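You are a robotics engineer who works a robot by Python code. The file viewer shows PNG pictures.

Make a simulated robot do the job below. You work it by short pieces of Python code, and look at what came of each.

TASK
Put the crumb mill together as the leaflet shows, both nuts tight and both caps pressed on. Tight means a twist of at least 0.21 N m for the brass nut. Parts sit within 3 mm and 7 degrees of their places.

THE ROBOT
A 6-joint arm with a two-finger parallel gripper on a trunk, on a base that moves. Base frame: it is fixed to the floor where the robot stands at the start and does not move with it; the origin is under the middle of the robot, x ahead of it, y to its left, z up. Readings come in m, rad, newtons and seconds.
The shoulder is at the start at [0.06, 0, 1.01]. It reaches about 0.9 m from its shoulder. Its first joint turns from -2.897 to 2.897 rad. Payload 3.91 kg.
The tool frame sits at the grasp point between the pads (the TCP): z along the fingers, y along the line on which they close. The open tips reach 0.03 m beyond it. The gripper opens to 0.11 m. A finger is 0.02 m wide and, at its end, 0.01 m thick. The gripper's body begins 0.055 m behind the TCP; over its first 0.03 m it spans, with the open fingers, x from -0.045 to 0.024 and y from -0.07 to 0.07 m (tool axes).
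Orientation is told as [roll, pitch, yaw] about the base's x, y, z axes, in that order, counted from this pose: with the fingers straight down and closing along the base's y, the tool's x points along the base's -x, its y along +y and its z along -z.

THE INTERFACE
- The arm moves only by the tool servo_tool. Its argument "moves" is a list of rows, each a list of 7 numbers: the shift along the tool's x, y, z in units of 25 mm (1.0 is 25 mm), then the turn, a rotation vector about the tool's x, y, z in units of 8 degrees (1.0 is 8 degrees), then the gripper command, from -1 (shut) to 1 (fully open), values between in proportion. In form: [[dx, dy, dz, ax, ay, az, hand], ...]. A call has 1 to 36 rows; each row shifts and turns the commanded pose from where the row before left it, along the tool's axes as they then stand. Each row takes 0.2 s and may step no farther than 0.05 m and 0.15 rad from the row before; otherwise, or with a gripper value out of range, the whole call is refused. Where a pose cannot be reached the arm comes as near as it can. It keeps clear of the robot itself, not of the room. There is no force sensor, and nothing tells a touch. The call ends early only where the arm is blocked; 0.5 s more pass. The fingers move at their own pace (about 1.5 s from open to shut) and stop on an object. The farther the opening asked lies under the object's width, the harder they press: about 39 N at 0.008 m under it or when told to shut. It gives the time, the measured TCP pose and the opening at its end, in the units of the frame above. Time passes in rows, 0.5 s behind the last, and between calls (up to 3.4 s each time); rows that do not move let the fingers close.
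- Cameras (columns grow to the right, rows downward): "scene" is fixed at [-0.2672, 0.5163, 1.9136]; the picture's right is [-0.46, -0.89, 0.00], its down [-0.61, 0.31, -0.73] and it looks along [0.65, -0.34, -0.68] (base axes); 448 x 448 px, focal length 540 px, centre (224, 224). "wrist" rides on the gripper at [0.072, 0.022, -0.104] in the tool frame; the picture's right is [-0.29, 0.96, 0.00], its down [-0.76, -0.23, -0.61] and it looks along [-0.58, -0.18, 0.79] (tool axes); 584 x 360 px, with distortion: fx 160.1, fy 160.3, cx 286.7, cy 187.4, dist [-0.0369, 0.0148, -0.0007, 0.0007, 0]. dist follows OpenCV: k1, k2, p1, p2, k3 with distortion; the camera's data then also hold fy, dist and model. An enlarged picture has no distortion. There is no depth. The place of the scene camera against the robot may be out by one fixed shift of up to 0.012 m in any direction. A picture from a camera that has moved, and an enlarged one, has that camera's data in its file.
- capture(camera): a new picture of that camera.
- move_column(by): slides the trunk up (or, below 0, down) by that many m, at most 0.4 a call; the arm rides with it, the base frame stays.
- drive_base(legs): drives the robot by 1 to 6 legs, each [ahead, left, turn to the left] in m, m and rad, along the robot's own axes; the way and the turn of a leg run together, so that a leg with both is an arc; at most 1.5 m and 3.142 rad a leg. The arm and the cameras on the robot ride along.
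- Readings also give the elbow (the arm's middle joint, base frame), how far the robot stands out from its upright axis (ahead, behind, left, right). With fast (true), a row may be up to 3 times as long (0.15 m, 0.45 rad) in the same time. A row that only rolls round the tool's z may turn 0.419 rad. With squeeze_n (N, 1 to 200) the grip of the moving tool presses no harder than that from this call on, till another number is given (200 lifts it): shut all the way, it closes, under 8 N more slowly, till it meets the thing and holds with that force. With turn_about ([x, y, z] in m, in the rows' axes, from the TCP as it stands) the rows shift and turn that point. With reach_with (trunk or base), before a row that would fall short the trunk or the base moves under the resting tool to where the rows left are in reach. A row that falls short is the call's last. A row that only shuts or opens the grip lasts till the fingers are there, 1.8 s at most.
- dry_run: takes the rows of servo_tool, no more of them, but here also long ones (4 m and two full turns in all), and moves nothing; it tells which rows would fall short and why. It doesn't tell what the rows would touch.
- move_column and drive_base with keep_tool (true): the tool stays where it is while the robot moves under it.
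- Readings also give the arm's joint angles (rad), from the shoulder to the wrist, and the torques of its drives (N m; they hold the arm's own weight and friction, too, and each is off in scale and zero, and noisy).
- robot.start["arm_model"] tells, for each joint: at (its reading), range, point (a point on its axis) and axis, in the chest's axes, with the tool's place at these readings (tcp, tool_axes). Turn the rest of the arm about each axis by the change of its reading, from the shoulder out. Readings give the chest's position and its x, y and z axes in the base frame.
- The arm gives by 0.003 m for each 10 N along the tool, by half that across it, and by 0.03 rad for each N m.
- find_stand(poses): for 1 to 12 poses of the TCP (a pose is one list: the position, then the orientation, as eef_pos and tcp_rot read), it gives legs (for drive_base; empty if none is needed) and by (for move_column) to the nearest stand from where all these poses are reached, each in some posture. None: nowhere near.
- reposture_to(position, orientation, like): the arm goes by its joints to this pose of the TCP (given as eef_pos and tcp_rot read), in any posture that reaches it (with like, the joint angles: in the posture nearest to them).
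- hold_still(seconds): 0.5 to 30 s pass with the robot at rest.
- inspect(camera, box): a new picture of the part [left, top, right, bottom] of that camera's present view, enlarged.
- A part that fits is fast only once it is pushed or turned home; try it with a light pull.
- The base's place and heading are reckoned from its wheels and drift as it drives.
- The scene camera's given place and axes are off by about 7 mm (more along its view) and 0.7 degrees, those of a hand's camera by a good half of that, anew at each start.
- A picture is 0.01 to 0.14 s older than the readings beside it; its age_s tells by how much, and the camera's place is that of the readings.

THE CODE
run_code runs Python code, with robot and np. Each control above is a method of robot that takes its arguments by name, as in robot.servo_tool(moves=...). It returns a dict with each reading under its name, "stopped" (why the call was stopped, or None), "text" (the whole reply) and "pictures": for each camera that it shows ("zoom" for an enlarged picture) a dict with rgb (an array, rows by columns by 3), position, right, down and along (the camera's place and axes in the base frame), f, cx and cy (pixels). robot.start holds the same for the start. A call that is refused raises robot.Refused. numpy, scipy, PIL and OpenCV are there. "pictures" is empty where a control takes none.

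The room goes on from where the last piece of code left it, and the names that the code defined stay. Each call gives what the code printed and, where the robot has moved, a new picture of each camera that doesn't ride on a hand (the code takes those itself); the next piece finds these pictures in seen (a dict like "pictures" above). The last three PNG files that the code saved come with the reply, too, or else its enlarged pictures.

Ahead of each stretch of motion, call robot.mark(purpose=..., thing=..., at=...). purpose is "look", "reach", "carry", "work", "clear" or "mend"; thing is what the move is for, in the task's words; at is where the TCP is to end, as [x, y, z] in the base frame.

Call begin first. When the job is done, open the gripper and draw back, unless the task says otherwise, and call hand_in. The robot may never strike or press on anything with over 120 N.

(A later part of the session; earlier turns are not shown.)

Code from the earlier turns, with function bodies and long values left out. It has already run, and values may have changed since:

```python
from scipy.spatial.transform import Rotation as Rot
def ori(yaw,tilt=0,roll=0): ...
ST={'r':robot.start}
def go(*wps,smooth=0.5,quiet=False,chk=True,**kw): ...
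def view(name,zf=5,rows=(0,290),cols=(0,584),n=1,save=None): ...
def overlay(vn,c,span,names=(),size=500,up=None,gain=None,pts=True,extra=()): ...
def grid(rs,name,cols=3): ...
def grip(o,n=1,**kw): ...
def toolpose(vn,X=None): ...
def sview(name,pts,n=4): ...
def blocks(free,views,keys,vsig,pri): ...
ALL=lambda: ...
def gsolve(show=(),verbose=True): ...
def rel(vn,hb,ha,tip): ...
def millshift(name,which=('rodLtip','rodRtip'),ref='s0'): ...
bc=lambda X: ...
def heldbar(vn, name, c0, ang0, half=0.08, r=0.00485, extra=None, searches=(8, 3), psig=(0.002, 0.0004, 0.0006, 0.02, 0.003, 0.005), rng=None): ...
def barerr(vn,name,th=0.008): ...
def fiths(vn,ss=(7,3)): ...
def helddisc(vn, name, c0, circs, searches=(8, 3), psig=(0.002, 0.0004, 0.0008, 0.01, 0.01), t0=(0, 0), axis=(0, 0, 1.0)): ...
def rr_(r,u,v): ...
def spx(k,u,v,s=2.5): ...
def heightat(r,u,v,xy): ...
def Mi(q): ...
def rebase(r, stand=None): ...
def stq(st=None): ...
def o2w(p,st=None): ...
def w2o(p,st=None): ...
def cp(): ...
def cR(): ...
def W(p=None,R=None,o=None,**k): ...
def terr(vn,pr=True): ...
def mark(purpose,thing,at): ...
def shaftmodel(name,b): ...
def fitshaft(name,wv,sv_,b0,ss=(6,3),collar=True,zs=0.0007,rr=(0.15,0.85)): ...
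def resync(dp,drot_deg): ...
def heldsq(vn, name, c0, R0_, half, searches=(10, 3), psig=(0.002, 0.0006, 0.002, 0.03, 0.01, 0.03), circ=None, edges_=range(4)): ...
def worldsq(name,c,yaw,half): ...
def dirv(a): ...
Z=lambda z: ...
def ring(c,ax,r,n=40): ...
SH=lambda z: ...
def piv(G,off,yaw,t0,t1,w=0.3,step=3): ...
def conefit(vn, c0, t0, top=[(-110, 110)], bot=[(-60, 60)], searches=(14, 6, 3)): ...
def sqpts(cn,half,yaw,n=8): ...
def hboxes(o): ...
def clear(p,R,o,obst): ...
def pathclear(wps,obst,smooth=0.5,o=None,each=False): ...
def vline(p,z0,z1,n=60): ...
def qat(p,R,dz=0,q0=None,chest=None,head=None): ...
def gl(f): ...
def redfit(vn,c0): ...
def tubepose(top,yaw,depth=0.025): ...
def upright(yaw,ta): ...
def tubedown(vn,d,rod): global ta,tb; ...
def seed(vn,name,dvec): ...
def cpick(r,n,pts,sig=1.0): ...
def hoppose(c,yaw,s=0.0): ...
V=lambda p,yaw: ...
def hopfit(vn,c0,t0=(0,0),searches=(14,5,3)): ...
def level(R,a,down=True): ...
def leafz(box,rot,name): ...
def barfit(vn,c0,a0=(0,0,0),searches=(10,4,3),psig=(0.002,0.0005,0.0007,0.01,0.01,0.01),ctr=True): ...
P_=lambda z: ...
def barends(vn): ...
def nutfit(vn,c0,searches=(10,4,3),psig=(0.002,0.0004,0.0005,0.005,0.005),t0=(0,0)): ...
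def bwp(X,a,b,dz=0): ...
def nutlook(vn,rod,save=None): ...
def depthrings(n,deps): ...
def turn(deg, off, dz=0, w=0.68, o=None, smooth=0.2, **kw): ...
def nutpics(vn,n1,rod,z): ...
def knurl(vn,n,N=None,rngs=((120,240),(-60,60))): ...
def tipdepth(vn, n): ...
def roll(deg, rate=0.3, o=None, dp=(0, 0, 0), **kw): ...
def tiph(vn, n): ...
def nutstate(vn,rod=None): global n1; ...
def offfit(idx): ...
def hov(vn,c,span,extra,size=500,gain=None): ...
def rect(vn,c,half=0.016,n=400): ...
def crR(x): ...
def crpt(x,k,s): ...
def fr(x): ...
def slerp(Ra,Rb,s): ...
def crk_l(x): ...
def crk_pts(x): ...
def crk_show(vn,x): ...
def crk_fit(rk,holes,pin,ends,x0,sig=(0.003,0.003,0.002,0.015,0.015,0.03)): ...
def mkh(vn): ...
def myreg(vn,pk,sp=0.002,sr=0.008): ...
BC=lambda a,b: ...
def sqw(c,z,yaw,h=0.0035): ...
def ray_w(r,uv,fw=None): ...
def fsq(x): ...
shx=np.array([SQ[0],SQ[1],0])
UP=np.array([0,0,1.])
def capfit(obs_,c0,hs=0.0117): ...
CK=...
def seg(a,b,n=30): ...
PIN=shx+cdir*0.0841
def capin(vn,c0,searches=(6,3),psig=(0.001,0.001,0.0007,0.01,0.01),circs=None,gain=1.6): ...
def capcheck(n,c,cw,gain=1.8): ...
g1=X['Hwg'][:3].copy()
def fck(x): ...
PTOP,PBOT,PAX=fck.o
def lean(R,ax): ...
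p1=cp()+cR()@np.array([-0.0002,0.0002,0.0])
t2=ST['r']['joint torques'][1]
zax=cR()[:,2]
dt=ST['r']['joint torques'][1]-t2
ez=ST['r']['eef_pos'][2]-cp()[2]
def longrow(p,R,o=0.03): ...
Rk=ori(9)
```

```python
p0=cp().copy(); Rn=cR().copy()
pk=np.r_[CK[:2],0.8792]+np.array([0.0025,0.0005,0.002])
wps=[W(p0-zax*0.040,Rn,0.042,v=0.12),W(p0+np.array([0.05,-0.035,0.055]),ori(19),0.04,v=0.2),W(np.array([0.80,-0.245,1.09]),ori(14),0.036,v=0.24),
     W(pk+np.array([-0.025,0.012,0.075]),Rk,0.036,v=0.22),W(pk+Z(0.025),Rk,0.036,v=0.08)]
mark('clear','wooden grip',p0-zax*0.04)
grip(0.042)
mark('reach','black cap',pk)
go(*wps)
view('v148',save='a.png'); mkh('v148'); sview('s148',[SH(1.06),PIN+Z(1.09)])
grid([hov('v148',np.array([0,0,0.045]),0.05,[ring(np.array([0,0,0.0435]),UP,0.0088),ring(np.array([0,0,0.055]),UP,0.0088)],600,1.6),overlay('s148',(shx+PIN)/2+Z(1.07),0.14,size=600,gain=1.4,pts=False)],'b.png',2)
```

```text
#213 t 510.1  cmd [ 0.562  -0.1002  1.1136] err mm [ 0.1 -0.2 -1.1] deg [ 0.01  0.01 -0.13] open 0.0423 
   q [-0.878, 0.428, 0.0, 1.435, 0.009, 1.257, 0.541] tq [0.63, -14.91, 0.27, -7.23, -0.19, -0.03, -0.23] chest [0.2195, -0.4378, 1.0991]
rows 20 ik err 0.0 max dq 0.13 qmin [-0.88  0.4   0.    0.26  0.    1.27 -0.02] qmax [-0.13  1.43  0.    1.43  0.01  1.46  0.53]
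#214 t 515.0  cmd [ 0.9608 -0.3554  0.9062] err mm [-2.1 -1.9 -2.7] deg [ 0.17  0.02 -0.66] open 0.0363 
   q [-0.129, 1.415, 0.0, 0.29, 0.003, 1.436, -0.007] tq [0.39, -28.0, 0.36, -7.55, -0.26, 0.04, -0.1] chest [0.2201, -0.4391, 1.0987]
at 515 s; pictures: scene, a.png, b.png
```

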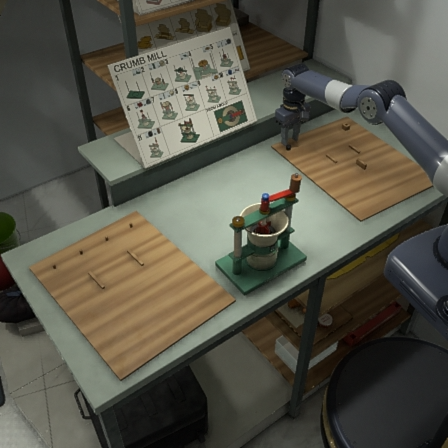

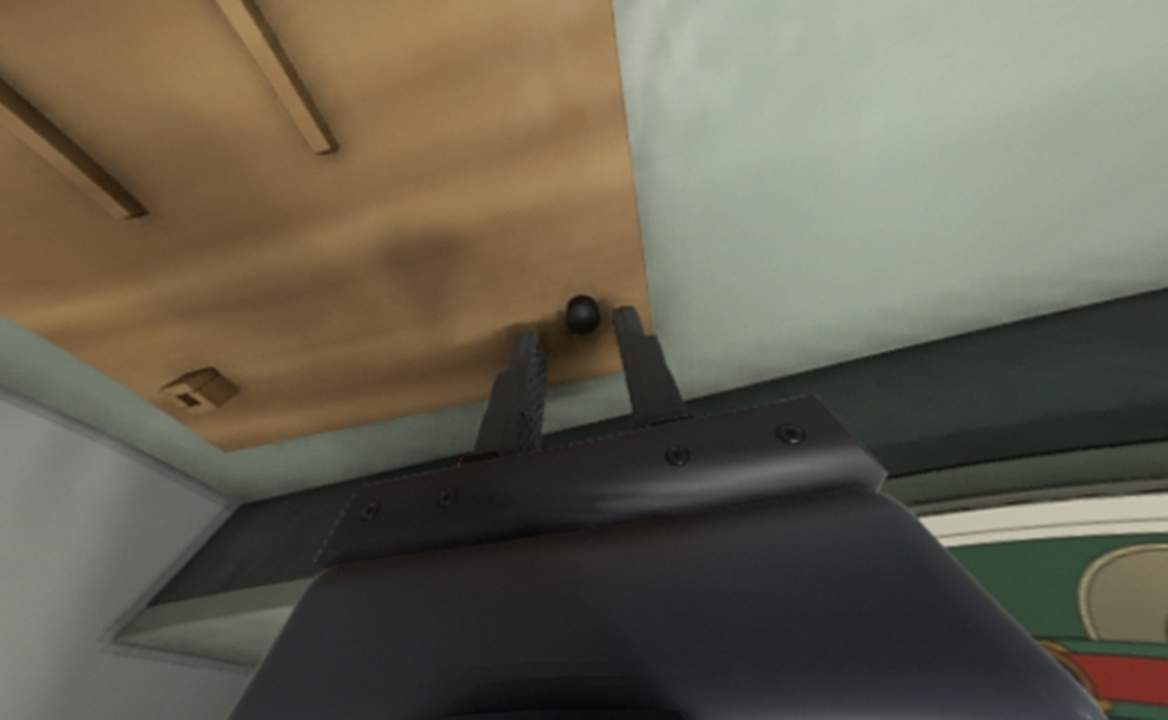

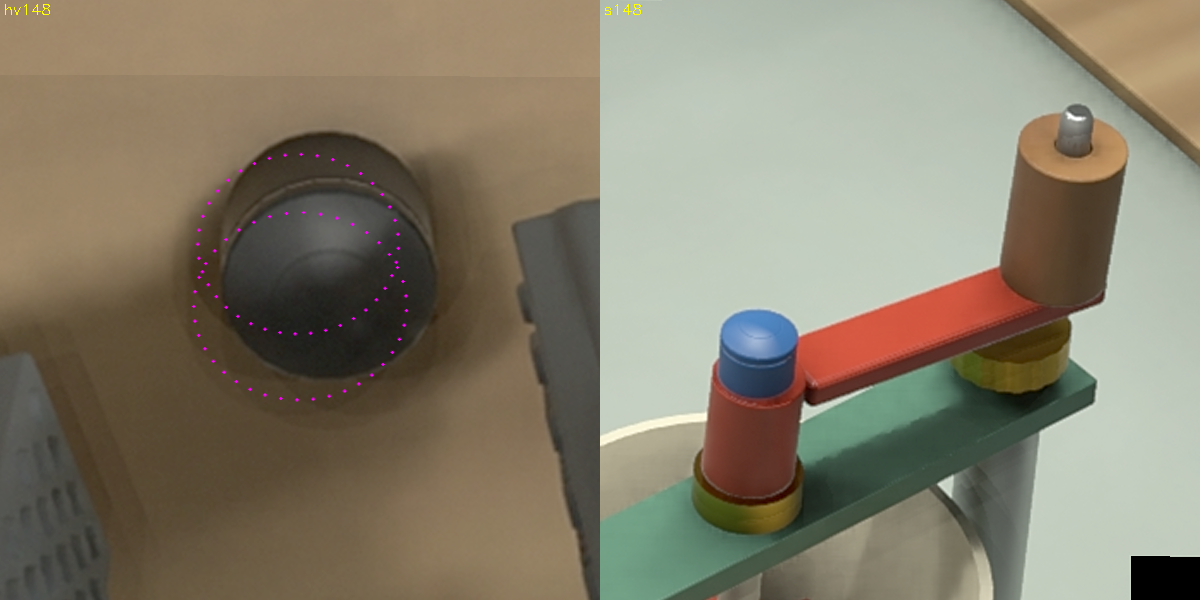

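```python
CC={'S':(0,0.0088,[(105,255)]),'B':(0.012,0.0087,[(-65,65)])}
ck_,r_=capin('v148',[0.0013,0.0029,0.0433]); grid([r_],'b.png',1)
print(toolpose('v148')[0],toolpose('v135')[0])
```

```text
Hcp [   1.5     3.21   43.42  -21.43 -103.07] +- [ 0.36  0.11  0.64  6.52 13.92]
cost 17.4 n 23 bad: {('hv148', 'HcpB0'): 2.3, 'p': 4.7}
[ 0.9638 -0.342   0.904 ] [ 0.9071 -0.62    0.9049]
at 515 s; pictures: b.png
```

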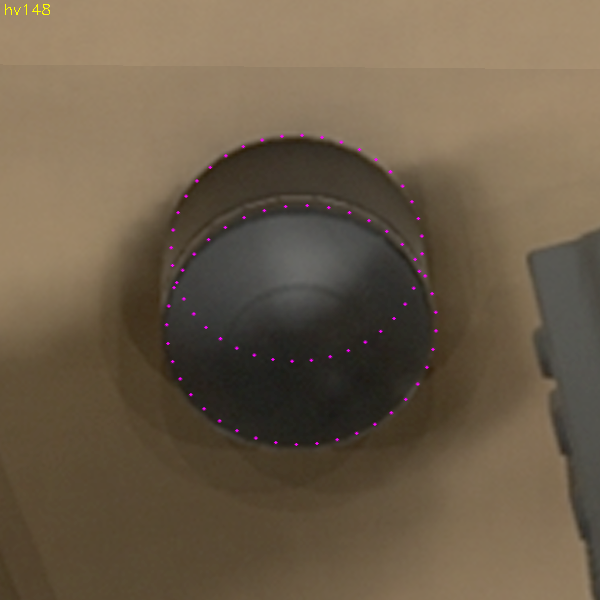

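```python
p=cp()+cR()@np.array([0.0009,0.0030,0.0234])
mark('reach','black cap',p)
go(W(cp()+cR()@np.array([0.0009,0.0030,0.010]),cR(),0.032,v=0.05),W(p,cR(),0.028,v=0.04))
grip(0.008,squeeze_n=35)
view('v149',rows=(110,230),cols=(230,350)); mkh('v149')
CS={'S':(0,0.0088,[(125,235)])}
ck1,r_=capin('v149',[0,0,0.020],searches=(14,5,3),circs=CS,psig=(0.001,0.0003,0.0004,0.01,0.01),gain=2.2); grid([r_],'b.png',1)
```

```text
rows 6 ik err 0.0 max dq 0.03 qmin [-0.13  1.43  0.    0.26  0.    1.41 -0.02] qmax [-0.13  1.46  0.    0.27  0.    1.45 -0.01]
#215 t 516.6  cmd [ 0.9595 -0.3526  0.8828] err mm [-2.3 -2.1 -1.2] deg [ 0.04  0.12 -0.66] open 0.0279 
   q [-0.134, 1.445, 0.0, 0.3, 0.002, 1.398, -0.002] tq [0.47, -28.32, 0.31, -7.36, -0.18, 0.01, -0.1] chest [0.2201, -0.4392, 1.0987]
#216 t 517.7  cmd [ 0.9595 -0.3526  0.8828] err mm [-2.3 -2.  -0.8] deg [ 0.38  0.17 -0.6 ] open 0.0169 
   q [-0.133, 1.442, 0.0, 0.307, 0.007, 1.393, -0.003] tq [0.48, -26.94, 0.47, -7.94, -0.2, 0.14, -0.18] chest [0.2201, -0.4392, 1.0987]
Hcp [ 0.48  0.03 20.1  -0.87  1.4 ] +- [0.29 0.11 0.4  9.95 9.98]
cost 4.7 n 21 bad: {}
at 518 s; pictures: scene, b.png
```

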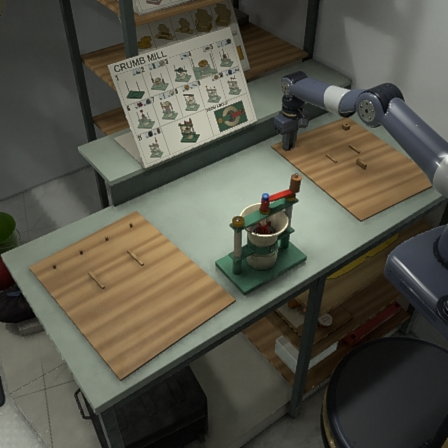

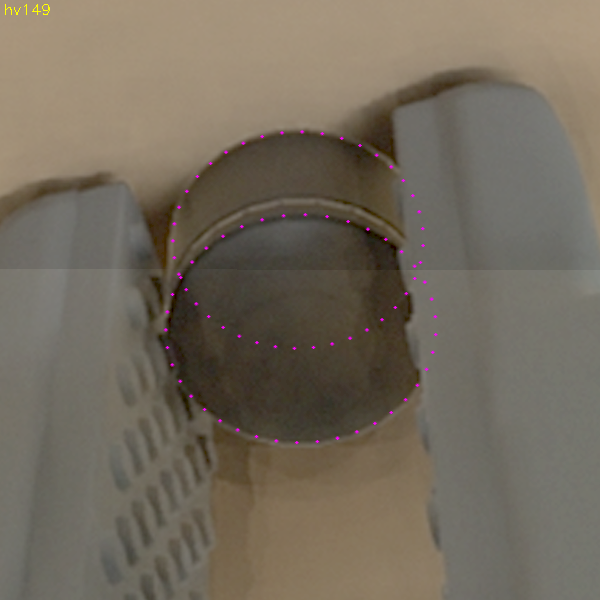

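```python
p0=cp().copy(); Rf=lean(ori(20),PAX); kb=ck1+Z(0.0125)
pf=PTOP+np.array([-0.0002,-0.0005,0])+PAX*0.020-Rf@kb+Z(0.0012)
wps=[W(p0+np.array([-0.003,0,0.025]),cR(),0.008,v=0.1),W(p0+np.array([-0.08,0.04,0.12]),ori(11),0.008,v=0.22),W(np.array([0.70,-0.185,1.155]),ori(17),0.008,v=0.24),
     W(pf+np.array([0.028,-0.018,0.012]),Rf,0.008,v=0.2),W(pf,Rf,0.008,v=0.07)]
mark('carry','black cap',PTOP+PAX*0.022)
go(*wps)
view('v150',save='a.png'); mkh('v150'); sview('s150',[PTOP+Z(0.01)],n=6)
rb=overlay('s150',PTOP+PAX*0.009,0.045,size=900,gain=1.6,pts=False,up=PAX)
ra=hov('v150',np.array([0,0,0.036]),0.04,[ring(ck1,UP,0.0088),ring(ck1+Z(0.012),UP,0.0087)],900,1.8)
grid([ra,rb],'b.png',2)
```

```text
rows 19 ik err 0.0 max dq 0.15 qmin [-0.88  0.38  0.    0.28  0.    1.32 -0.01] qmax [-0.14  1.45  0.    1.34  0.01  1.44  0.54]
#217 t 522.6  cmd [ 0.562  -0.1022  1.1649] err mm [ 0.2 -0.7 -1.3] deg [ 0.21  0.14 -0.58] open 0.0169 
   q [-0.873, 0.379, 0.0, 1.34, 0.016, 1.395, 0.539] tq [0.75, -13.55, 0.64, -7.82, -0.15, 0.12, -0.14] chest [0.2183, -0.4404, 1.0991]
at 523 s; pictures: scene, a.png, b.png
```

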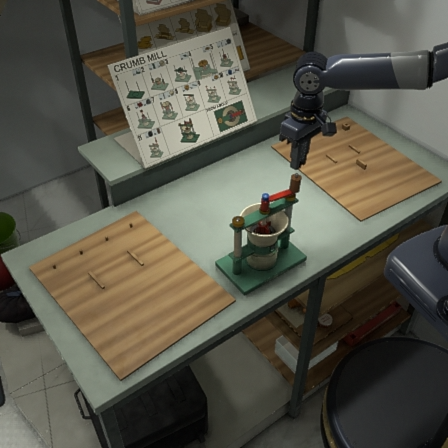

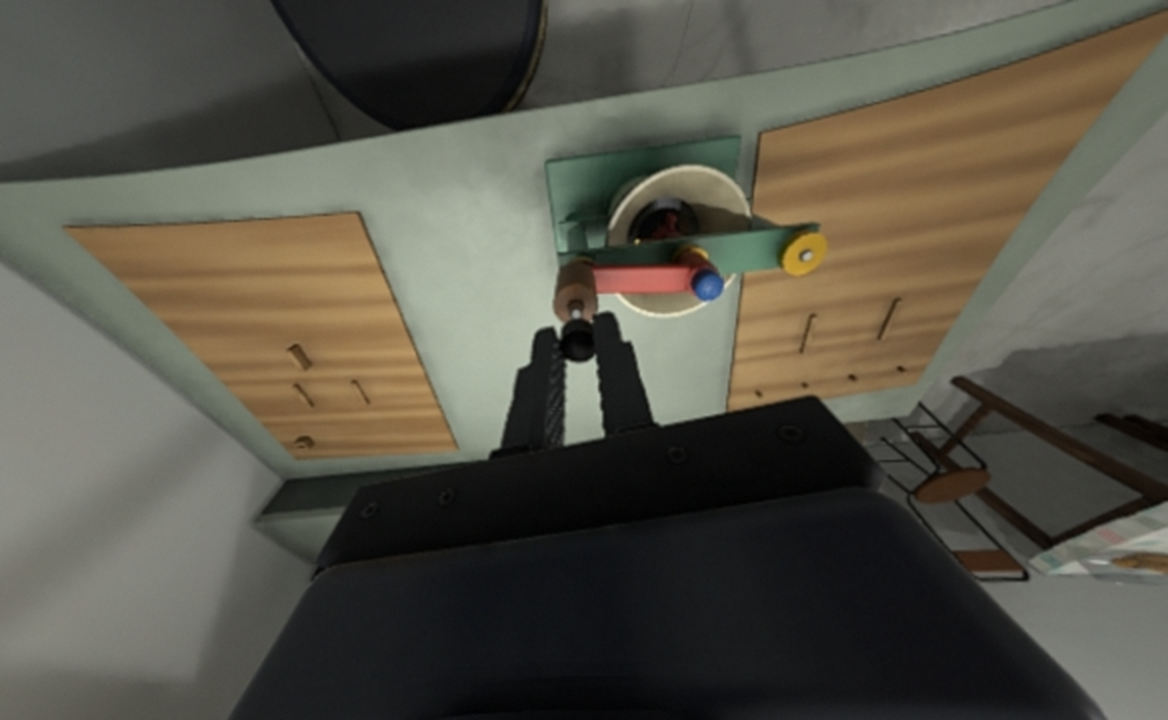

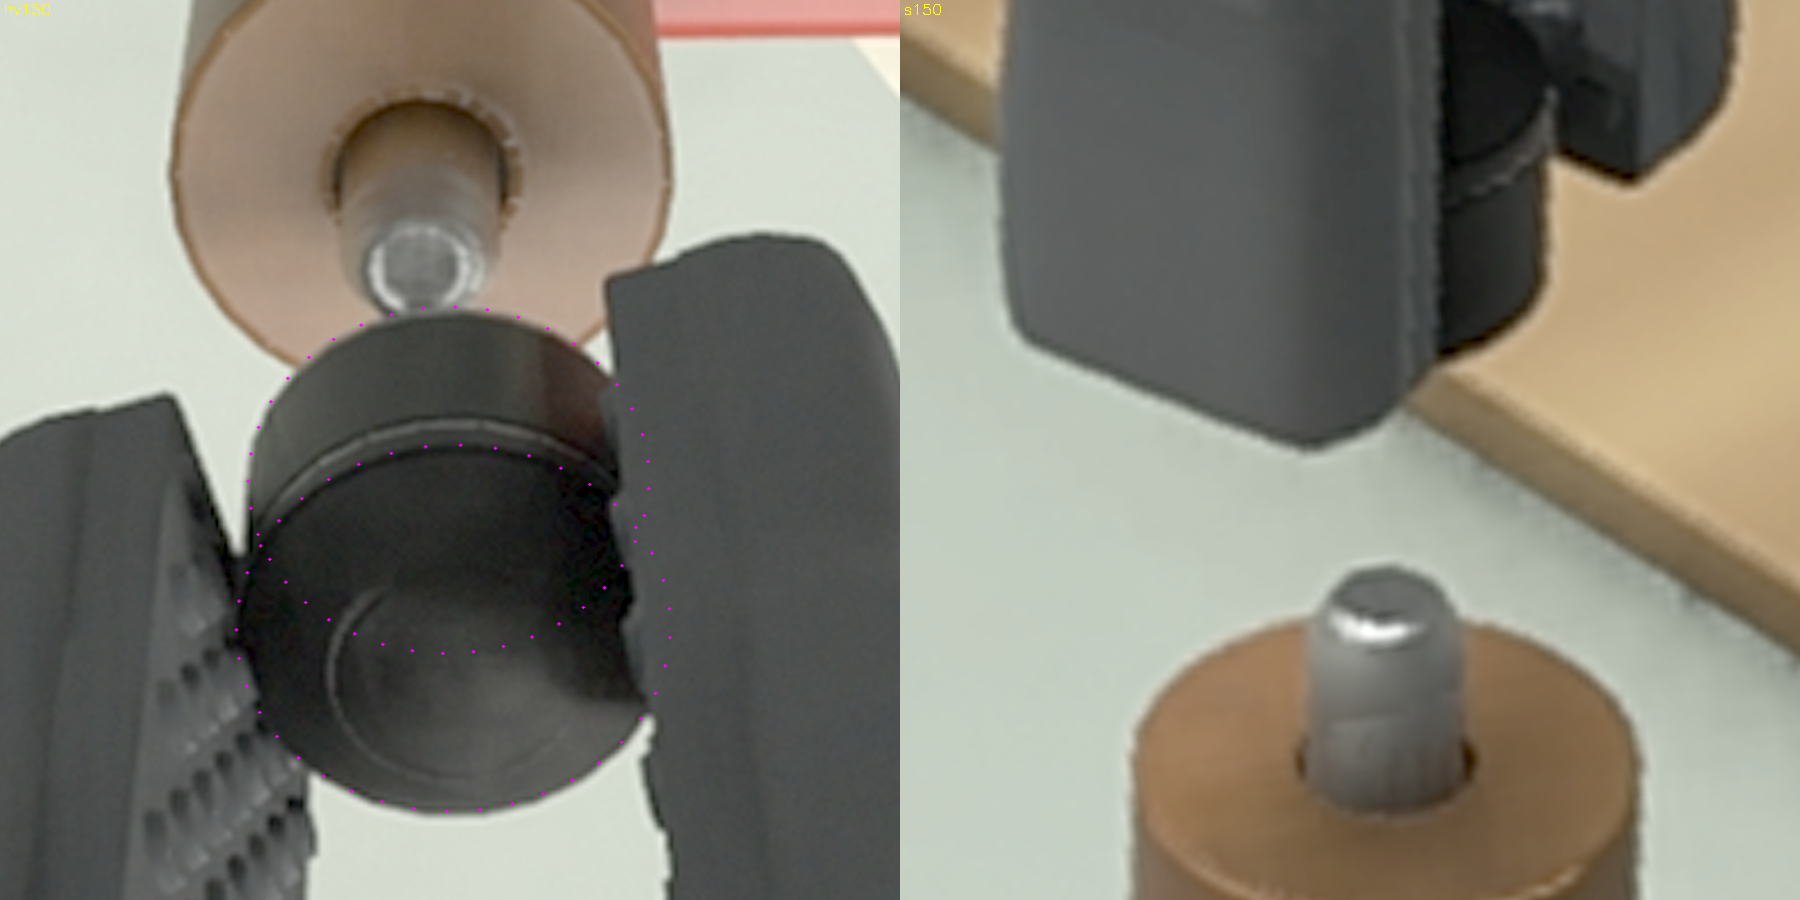

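```python
p1=cp()+cR()@np.array([-0.0004,-0.0013,0.0]); zax=cR()[:,2]
go(W(p1+zax*0.010,cR(),0.008,v=0.05),W(p1+zax*0.0245,cR(),0.008,v=0.025))
_=capcheck(151,ck1,PTOP,gain=2.2)
```

```text
rows 7 ik err 0.0 max dq 0.02 qmin [-0.87  0.39  0.    1.33  0.01  1.33  0.53] qmax [-0.87  0.4   0.    1.38  0.01  1.4   0.53]
#218 t 524.4  cmd [ 0.5629 -0.1027  1.1404] err mm [-0.5  0.9 -1.6] deg [ 0.21  0.14 -0.58] open 0.0169 
   q [-0.871, 0.398, 0.0, 1.393, 0.016, 1.325, 0.536] tq [0.26, -14.81, 0.62, -7.41, -0.12, -0.05, -0.15] chest [0.2183, -0.4404, 1.0991]
at 524 s; pictures: scene, b.png
```

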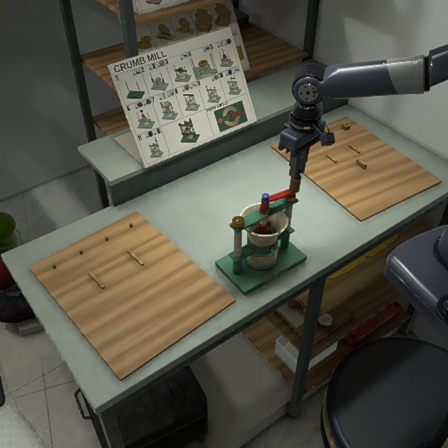

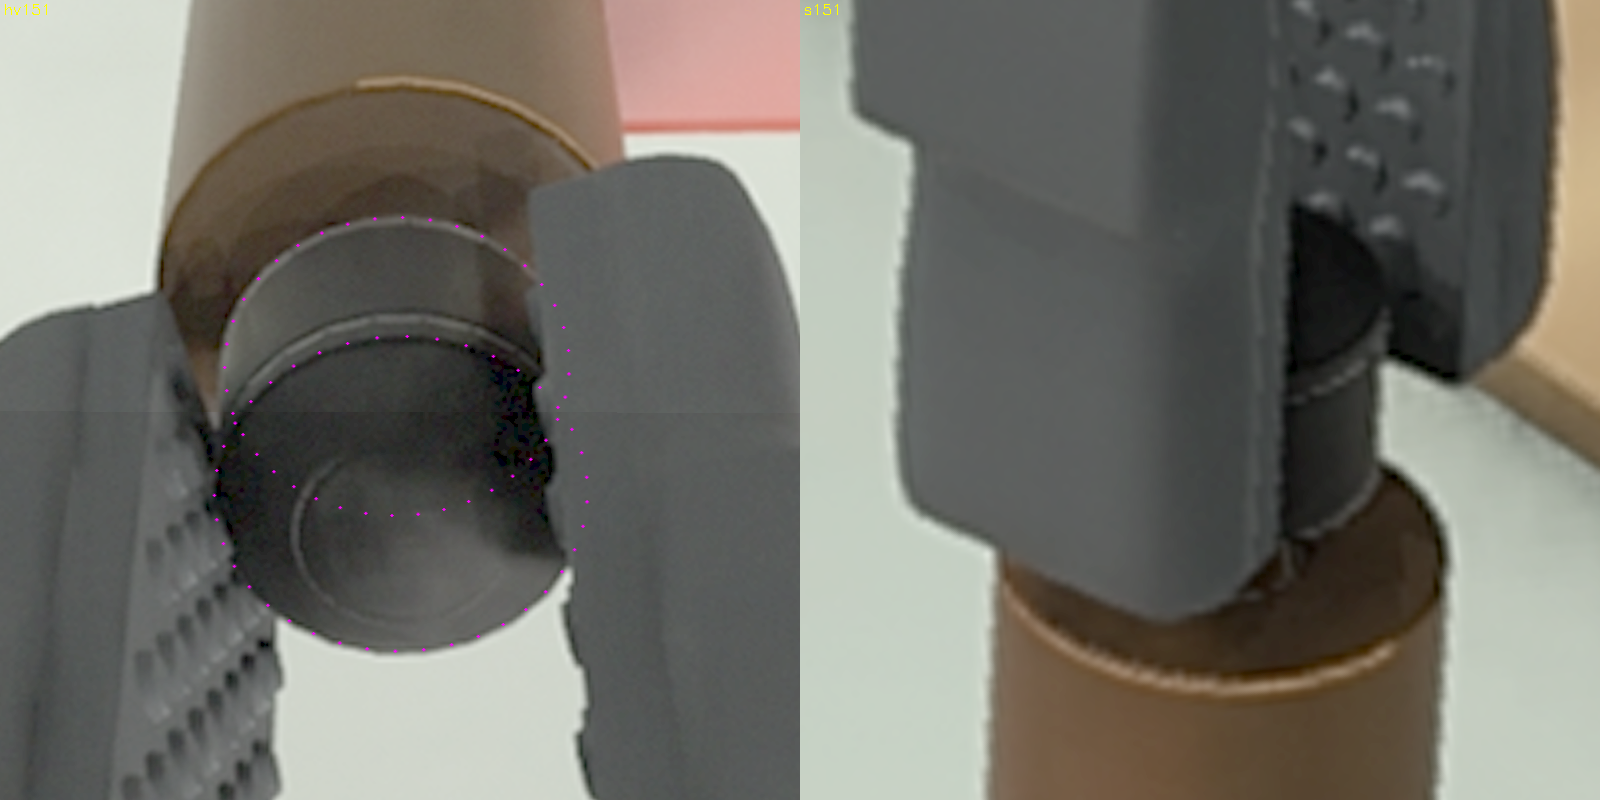

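```python
mark('work','black cap',cp()+zax*0.0075)
zs=ST['r']['eef_pos'][2]
go(W(cp()+zax*0.0125,cR(),0.008,v=0.012))
print('went down mm',(zs-ST['r']['eef_pos'][2])*1000)
_=capcheck(152,ck1,PTOP,gain=2.2)
sview('s152b',[SH(1.06),PIN+Z(1.07)])
grid([overlay('s148',(shx+PIN)/2+Z(1.07),0.14,size=700,gain=1.4,pts=False),overlay('s152b',(shx+PIN)/2+Z(1.07),0.14,size=700,gain=1.4,pts=False)],'c.png',2)
```

```text
rows 8 ik err 0.0 max dq 0.01 qmin [-0.87  0.4   0.    1.38  0.01  1.3   0.53] qmax [-0.87  0.41  0.    1.4   0.01  1.33  0.53]
#219 t 526.2  cmd [ 0.563  -0.1024  1.1279] err mm [-0.5 -1.3  3.1] deg [ 0.24  0.03 -0.58] open 0.0169 
   q [-0.871, 0.405, 0.0, 1.408, 0.016, 1.3, 0.536] tq [-0.29, -8.91, 0.38, -4.83, 0.27, -0.69, -0.22] chest [0.2179, -0.4397, 1.0988]
went down mm 7.800000000000029
at 526 s; pictures: scene, b.png, c.png
```

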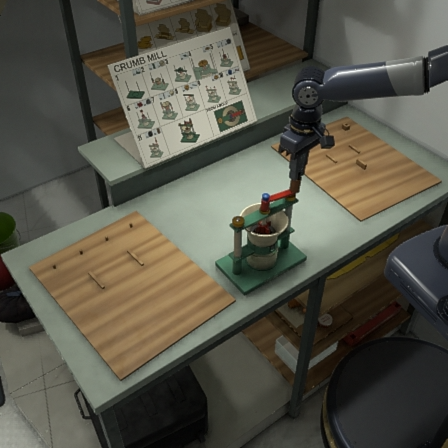

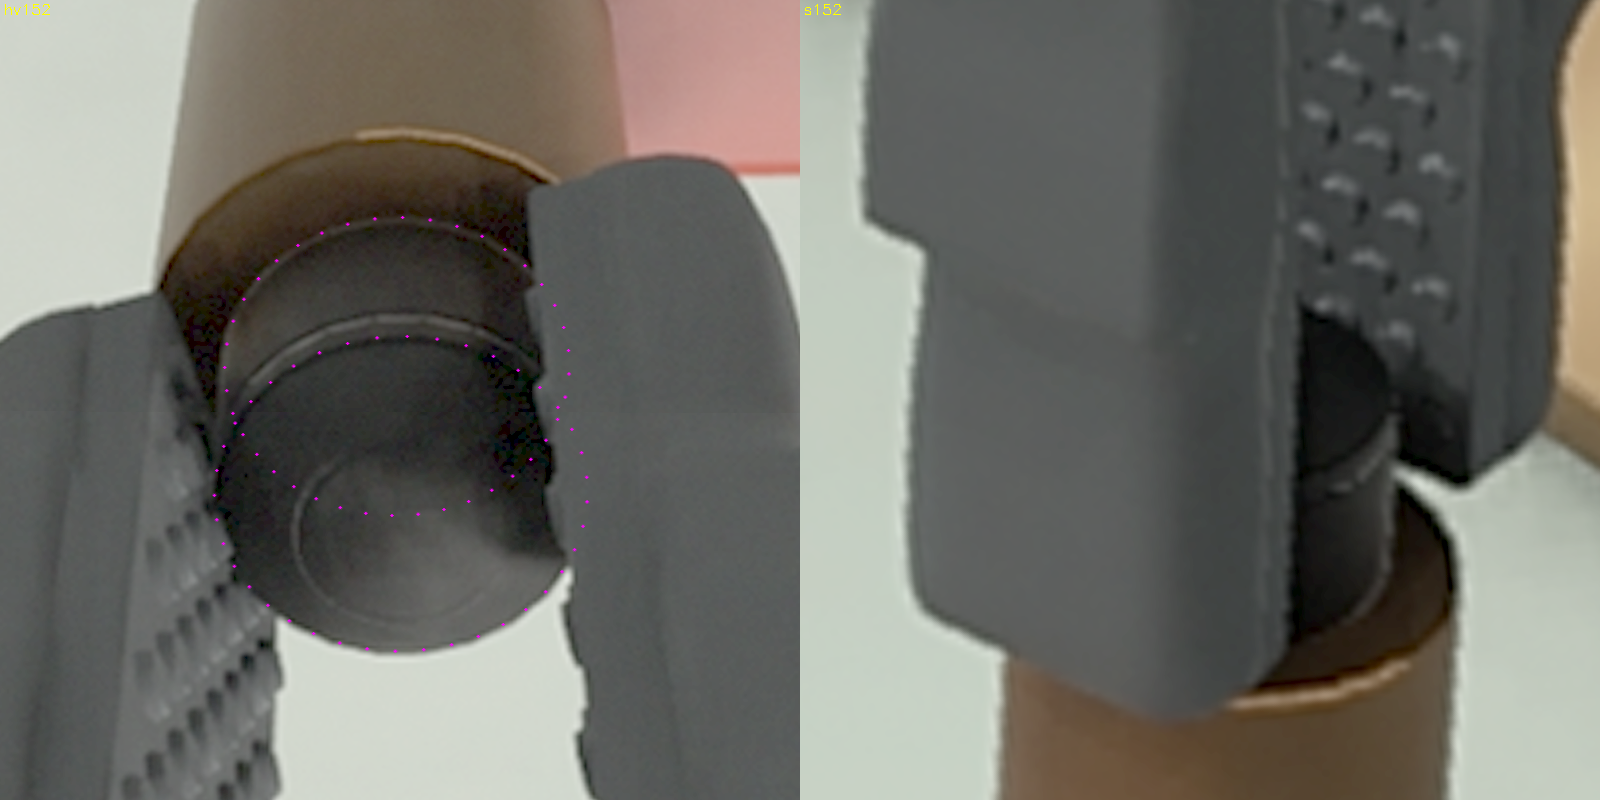

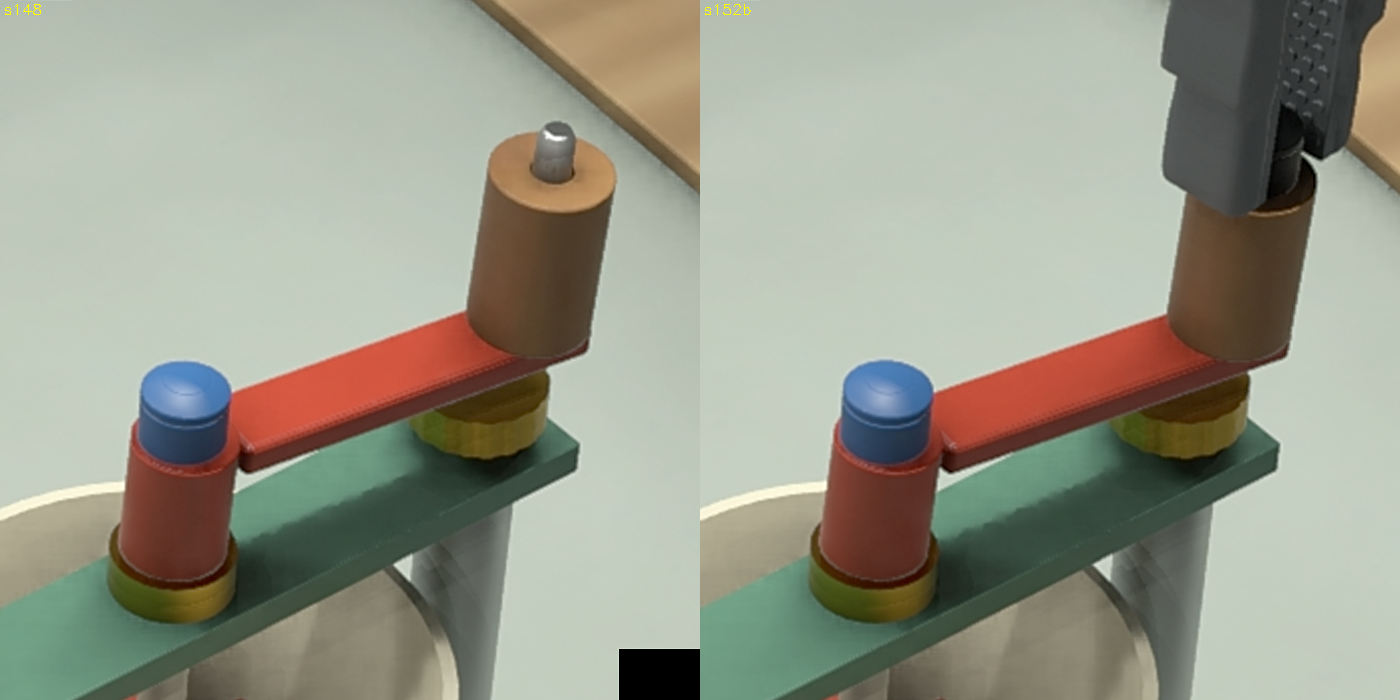

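```python
zs=ST['r']['eef_pos'][2]
go(W(cp()+zax*0.004,cR(),0.008,v=0.012))
print('went down mm',(zs-ST['r']['eef_pos'][2])*1000)
_=capcheck(153,ck1,PTOP,gain=2.2)
```

```text
rows 5 ik err 0.0 max dq 0.01 qmin [-0.87  0.41  0.    1.41  0.01  1.29  0.53] qmax [-0.87  0.42  0.    1.41  0.01  1.3   0.53]
#220 t 527.3  cmd [ 0.5631 -0.1023  1.1239] err mm [-0.3 -1.2  6.3] deg [ 0.22 -0.09 -0.41] open 0.0169 
   q [-0.871, 0.405, 0.0, 1.412, 0.014, 1.295, 0.536] tq [-1.65, -8.22, 0.42, -3.73, 0.5, -0.79, -0.08] chest [0.2178, -0.4399, 1.0987]
went down mm 0.7999999999999119
at 527 s; pictures: scene, b.png
```

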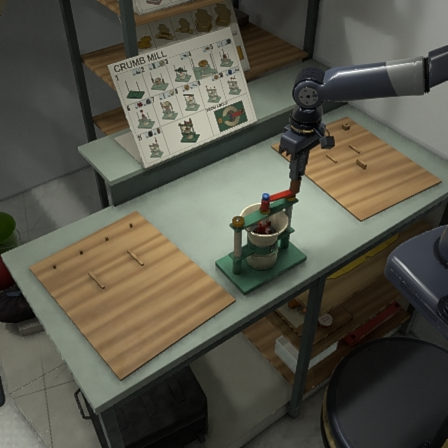

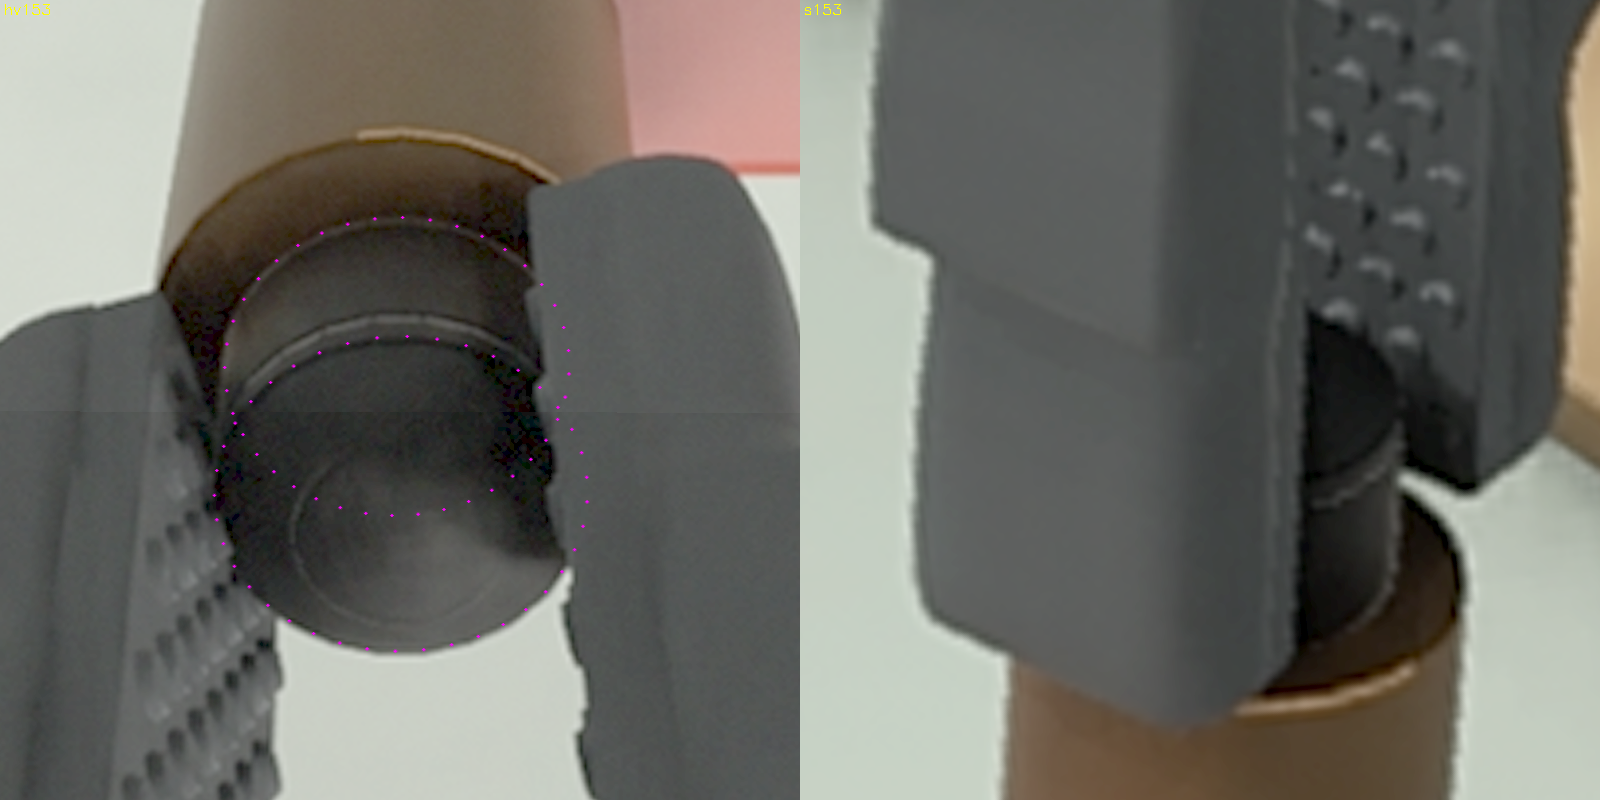

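```python
go(W(cp()-zax*0.0095,cR(),0.008,v=0.03))
go(W(cp(),cR(),0.008,T=0.4),W(cp()-zax*0.0035,cR(),0.008,v=0.012),squeeze_n=1.5)
_=capcheck(154,ck1,PTOP,gain=2.2)
```

```text
rows 5 ik err 0.0 max dq 0.01 qmin [-0.87  0.41  0.    1.39  0.01  1.29  0.53] qmax [-0.87  0.42  0.    1.41  0.01  1.31  0.53]
#221 t 528.7  cmd [ 0.563  -0.1025  1.1334] err mm [ 0.4 -0.9  0.4] deg [ 0.26  0.16 -0.41] open 0.0169 
   q [-0.871, 0.403, 0.0, 1.403, 0.016, 1.309, 0.536] tq [-0.51, -13.14, 0.48, -6.98, -0.15, -0.13, -0.06] chest [0.2189, -0.4401, 1.0997]
rows 6 ik err 0.0 max dq 0.01 qmin [-0.87  0.4   0.    1.39  0.01  1.31  0.53] qmax [-0.87  0.41  0.    1.4   0.01  1.32  0.53]
#222 t 530.2  cmd [ 0.563  -0.1026  1.1369] err mm [-1.7 -0.1 -1.8] deg [ 0.28  0.11 -0.41] open 0.0177 
   q [-0.873, 0.401, 0.0, 1.396, 0.014, 1.318, 0.539] tq [0.04, -15.46, 0.76, -7.6, -0.27, 0.07, -0.08] chest [0.219, -0.44, 1.0997]
at 530 s; pictures: scene, b.png
```

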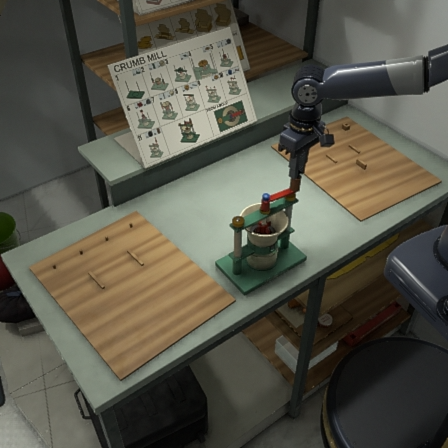

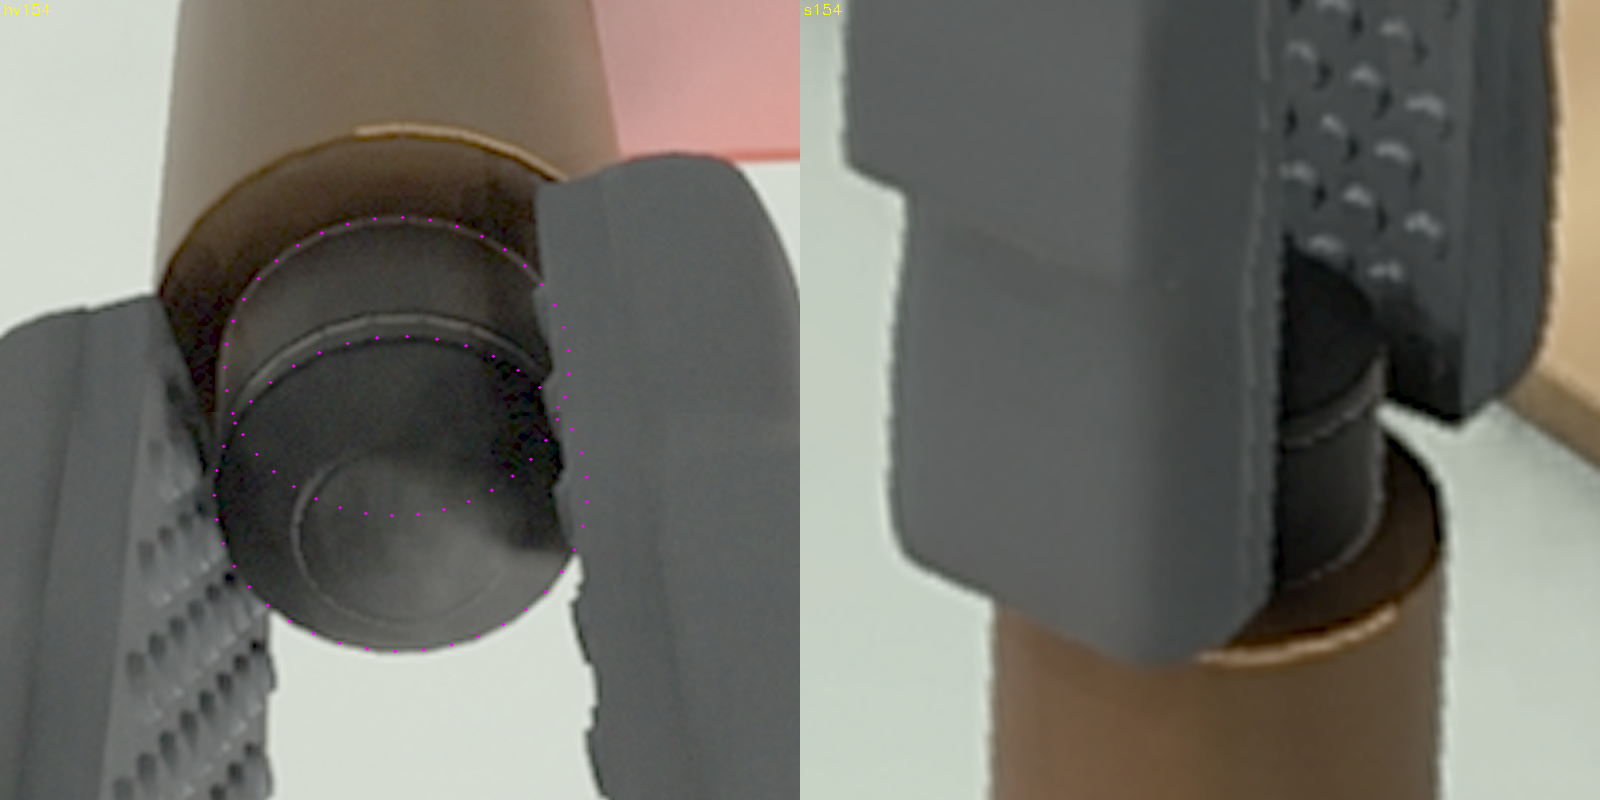

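```python
view('v155',zf=6,rows=(130,200),cols=(250,330),n=3); mkh('v155'); sview('s155',[PTOP],n=8)
ra=hov('v155',np.array([0,0,0.031]),0.036,[],900,2.6)
rb=overlay('s155',PTOP-Z(0.004),0.036,size=900,gain=2.6,pts=False,up=PAX)
grid([ra,rb],'b.png',2)
```

```text
at 530 s; pictures: b.png
```

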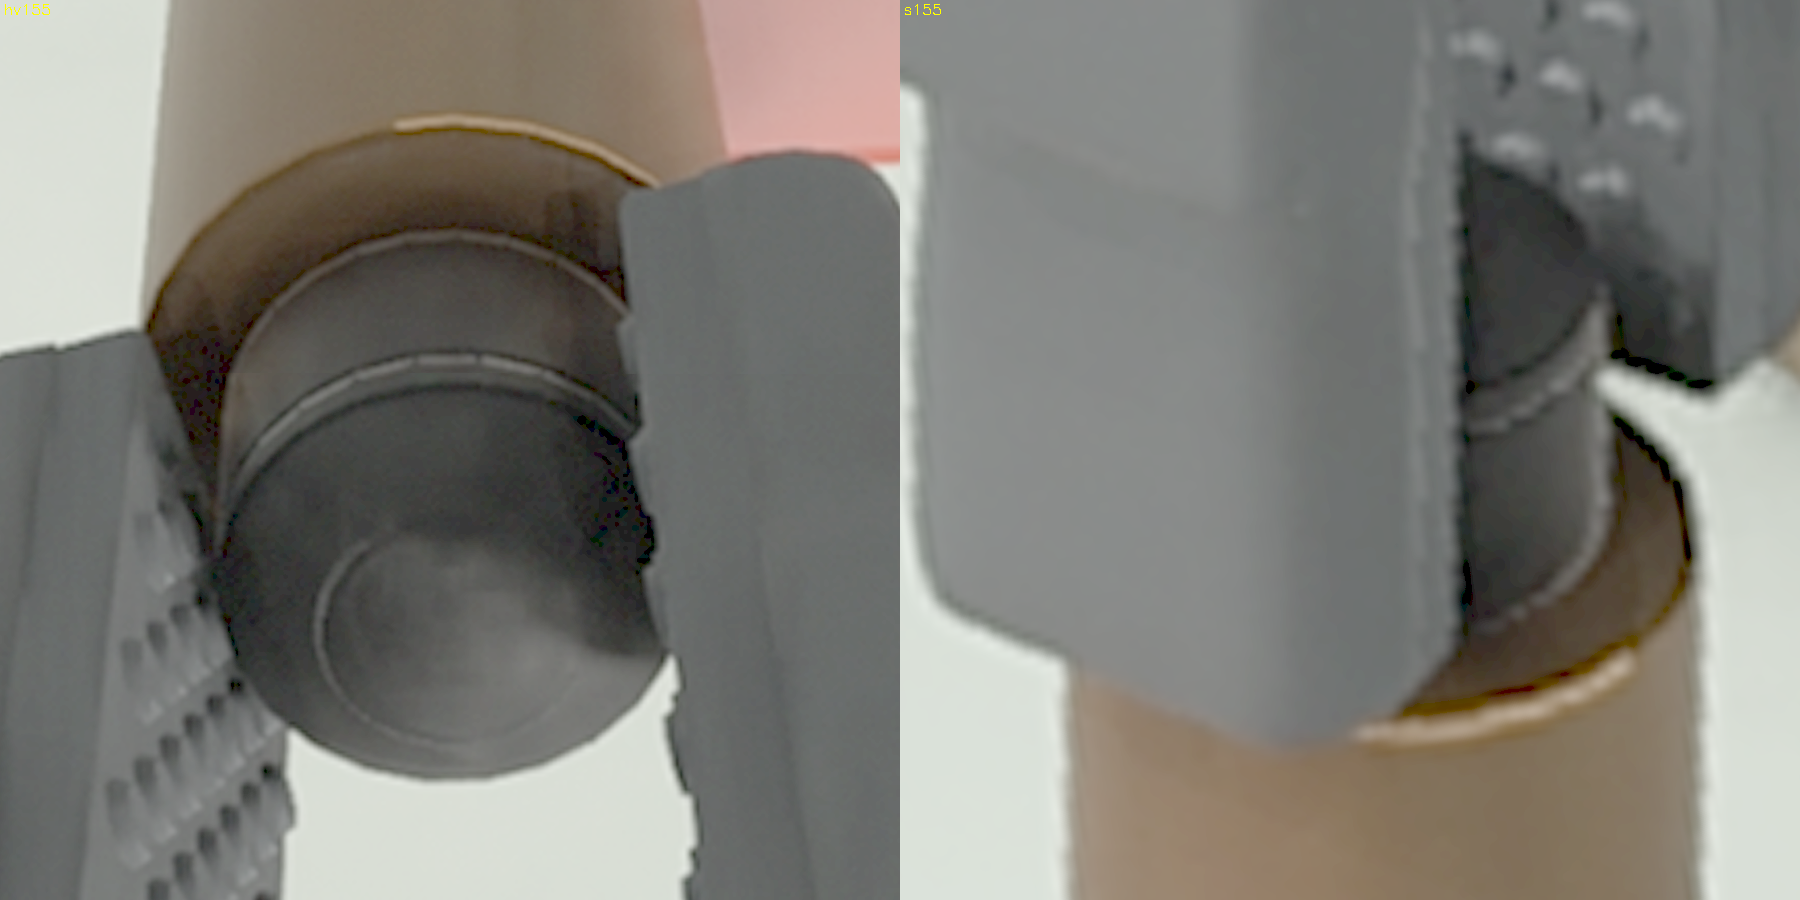

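```python
go(W(cp()-zax*0.004,cR(),0.008,v=0.012))
_=capcheck(156,ck1,PTOP,gain=2.2)
```

```text
rows 5 ik err 0.0 max dq 0.01 qmin [-0.87  0.4   0.    1.38  0.01  1.32  0.53] qmax [-0.87  0.4   0.    1.39  0.01  1.33  0.53]
#223 t 531.6  cmd [ 0.5629 -0.1027  1.1409] err mm [-0.2  0.  -3.2] deg [ 0.28  0.11 -0.41] open 0.0179 
   q [-0.871, 0.398, 0.0, 1.391, 0.016, 1.326, 0.538] tq [0.73, -15.35, 0.36, -8.04, -0.38, 0.38, -0.18] chest [0.219, -0.4397, 1.0997]
at 532 s; pictures: scene, b.png
```

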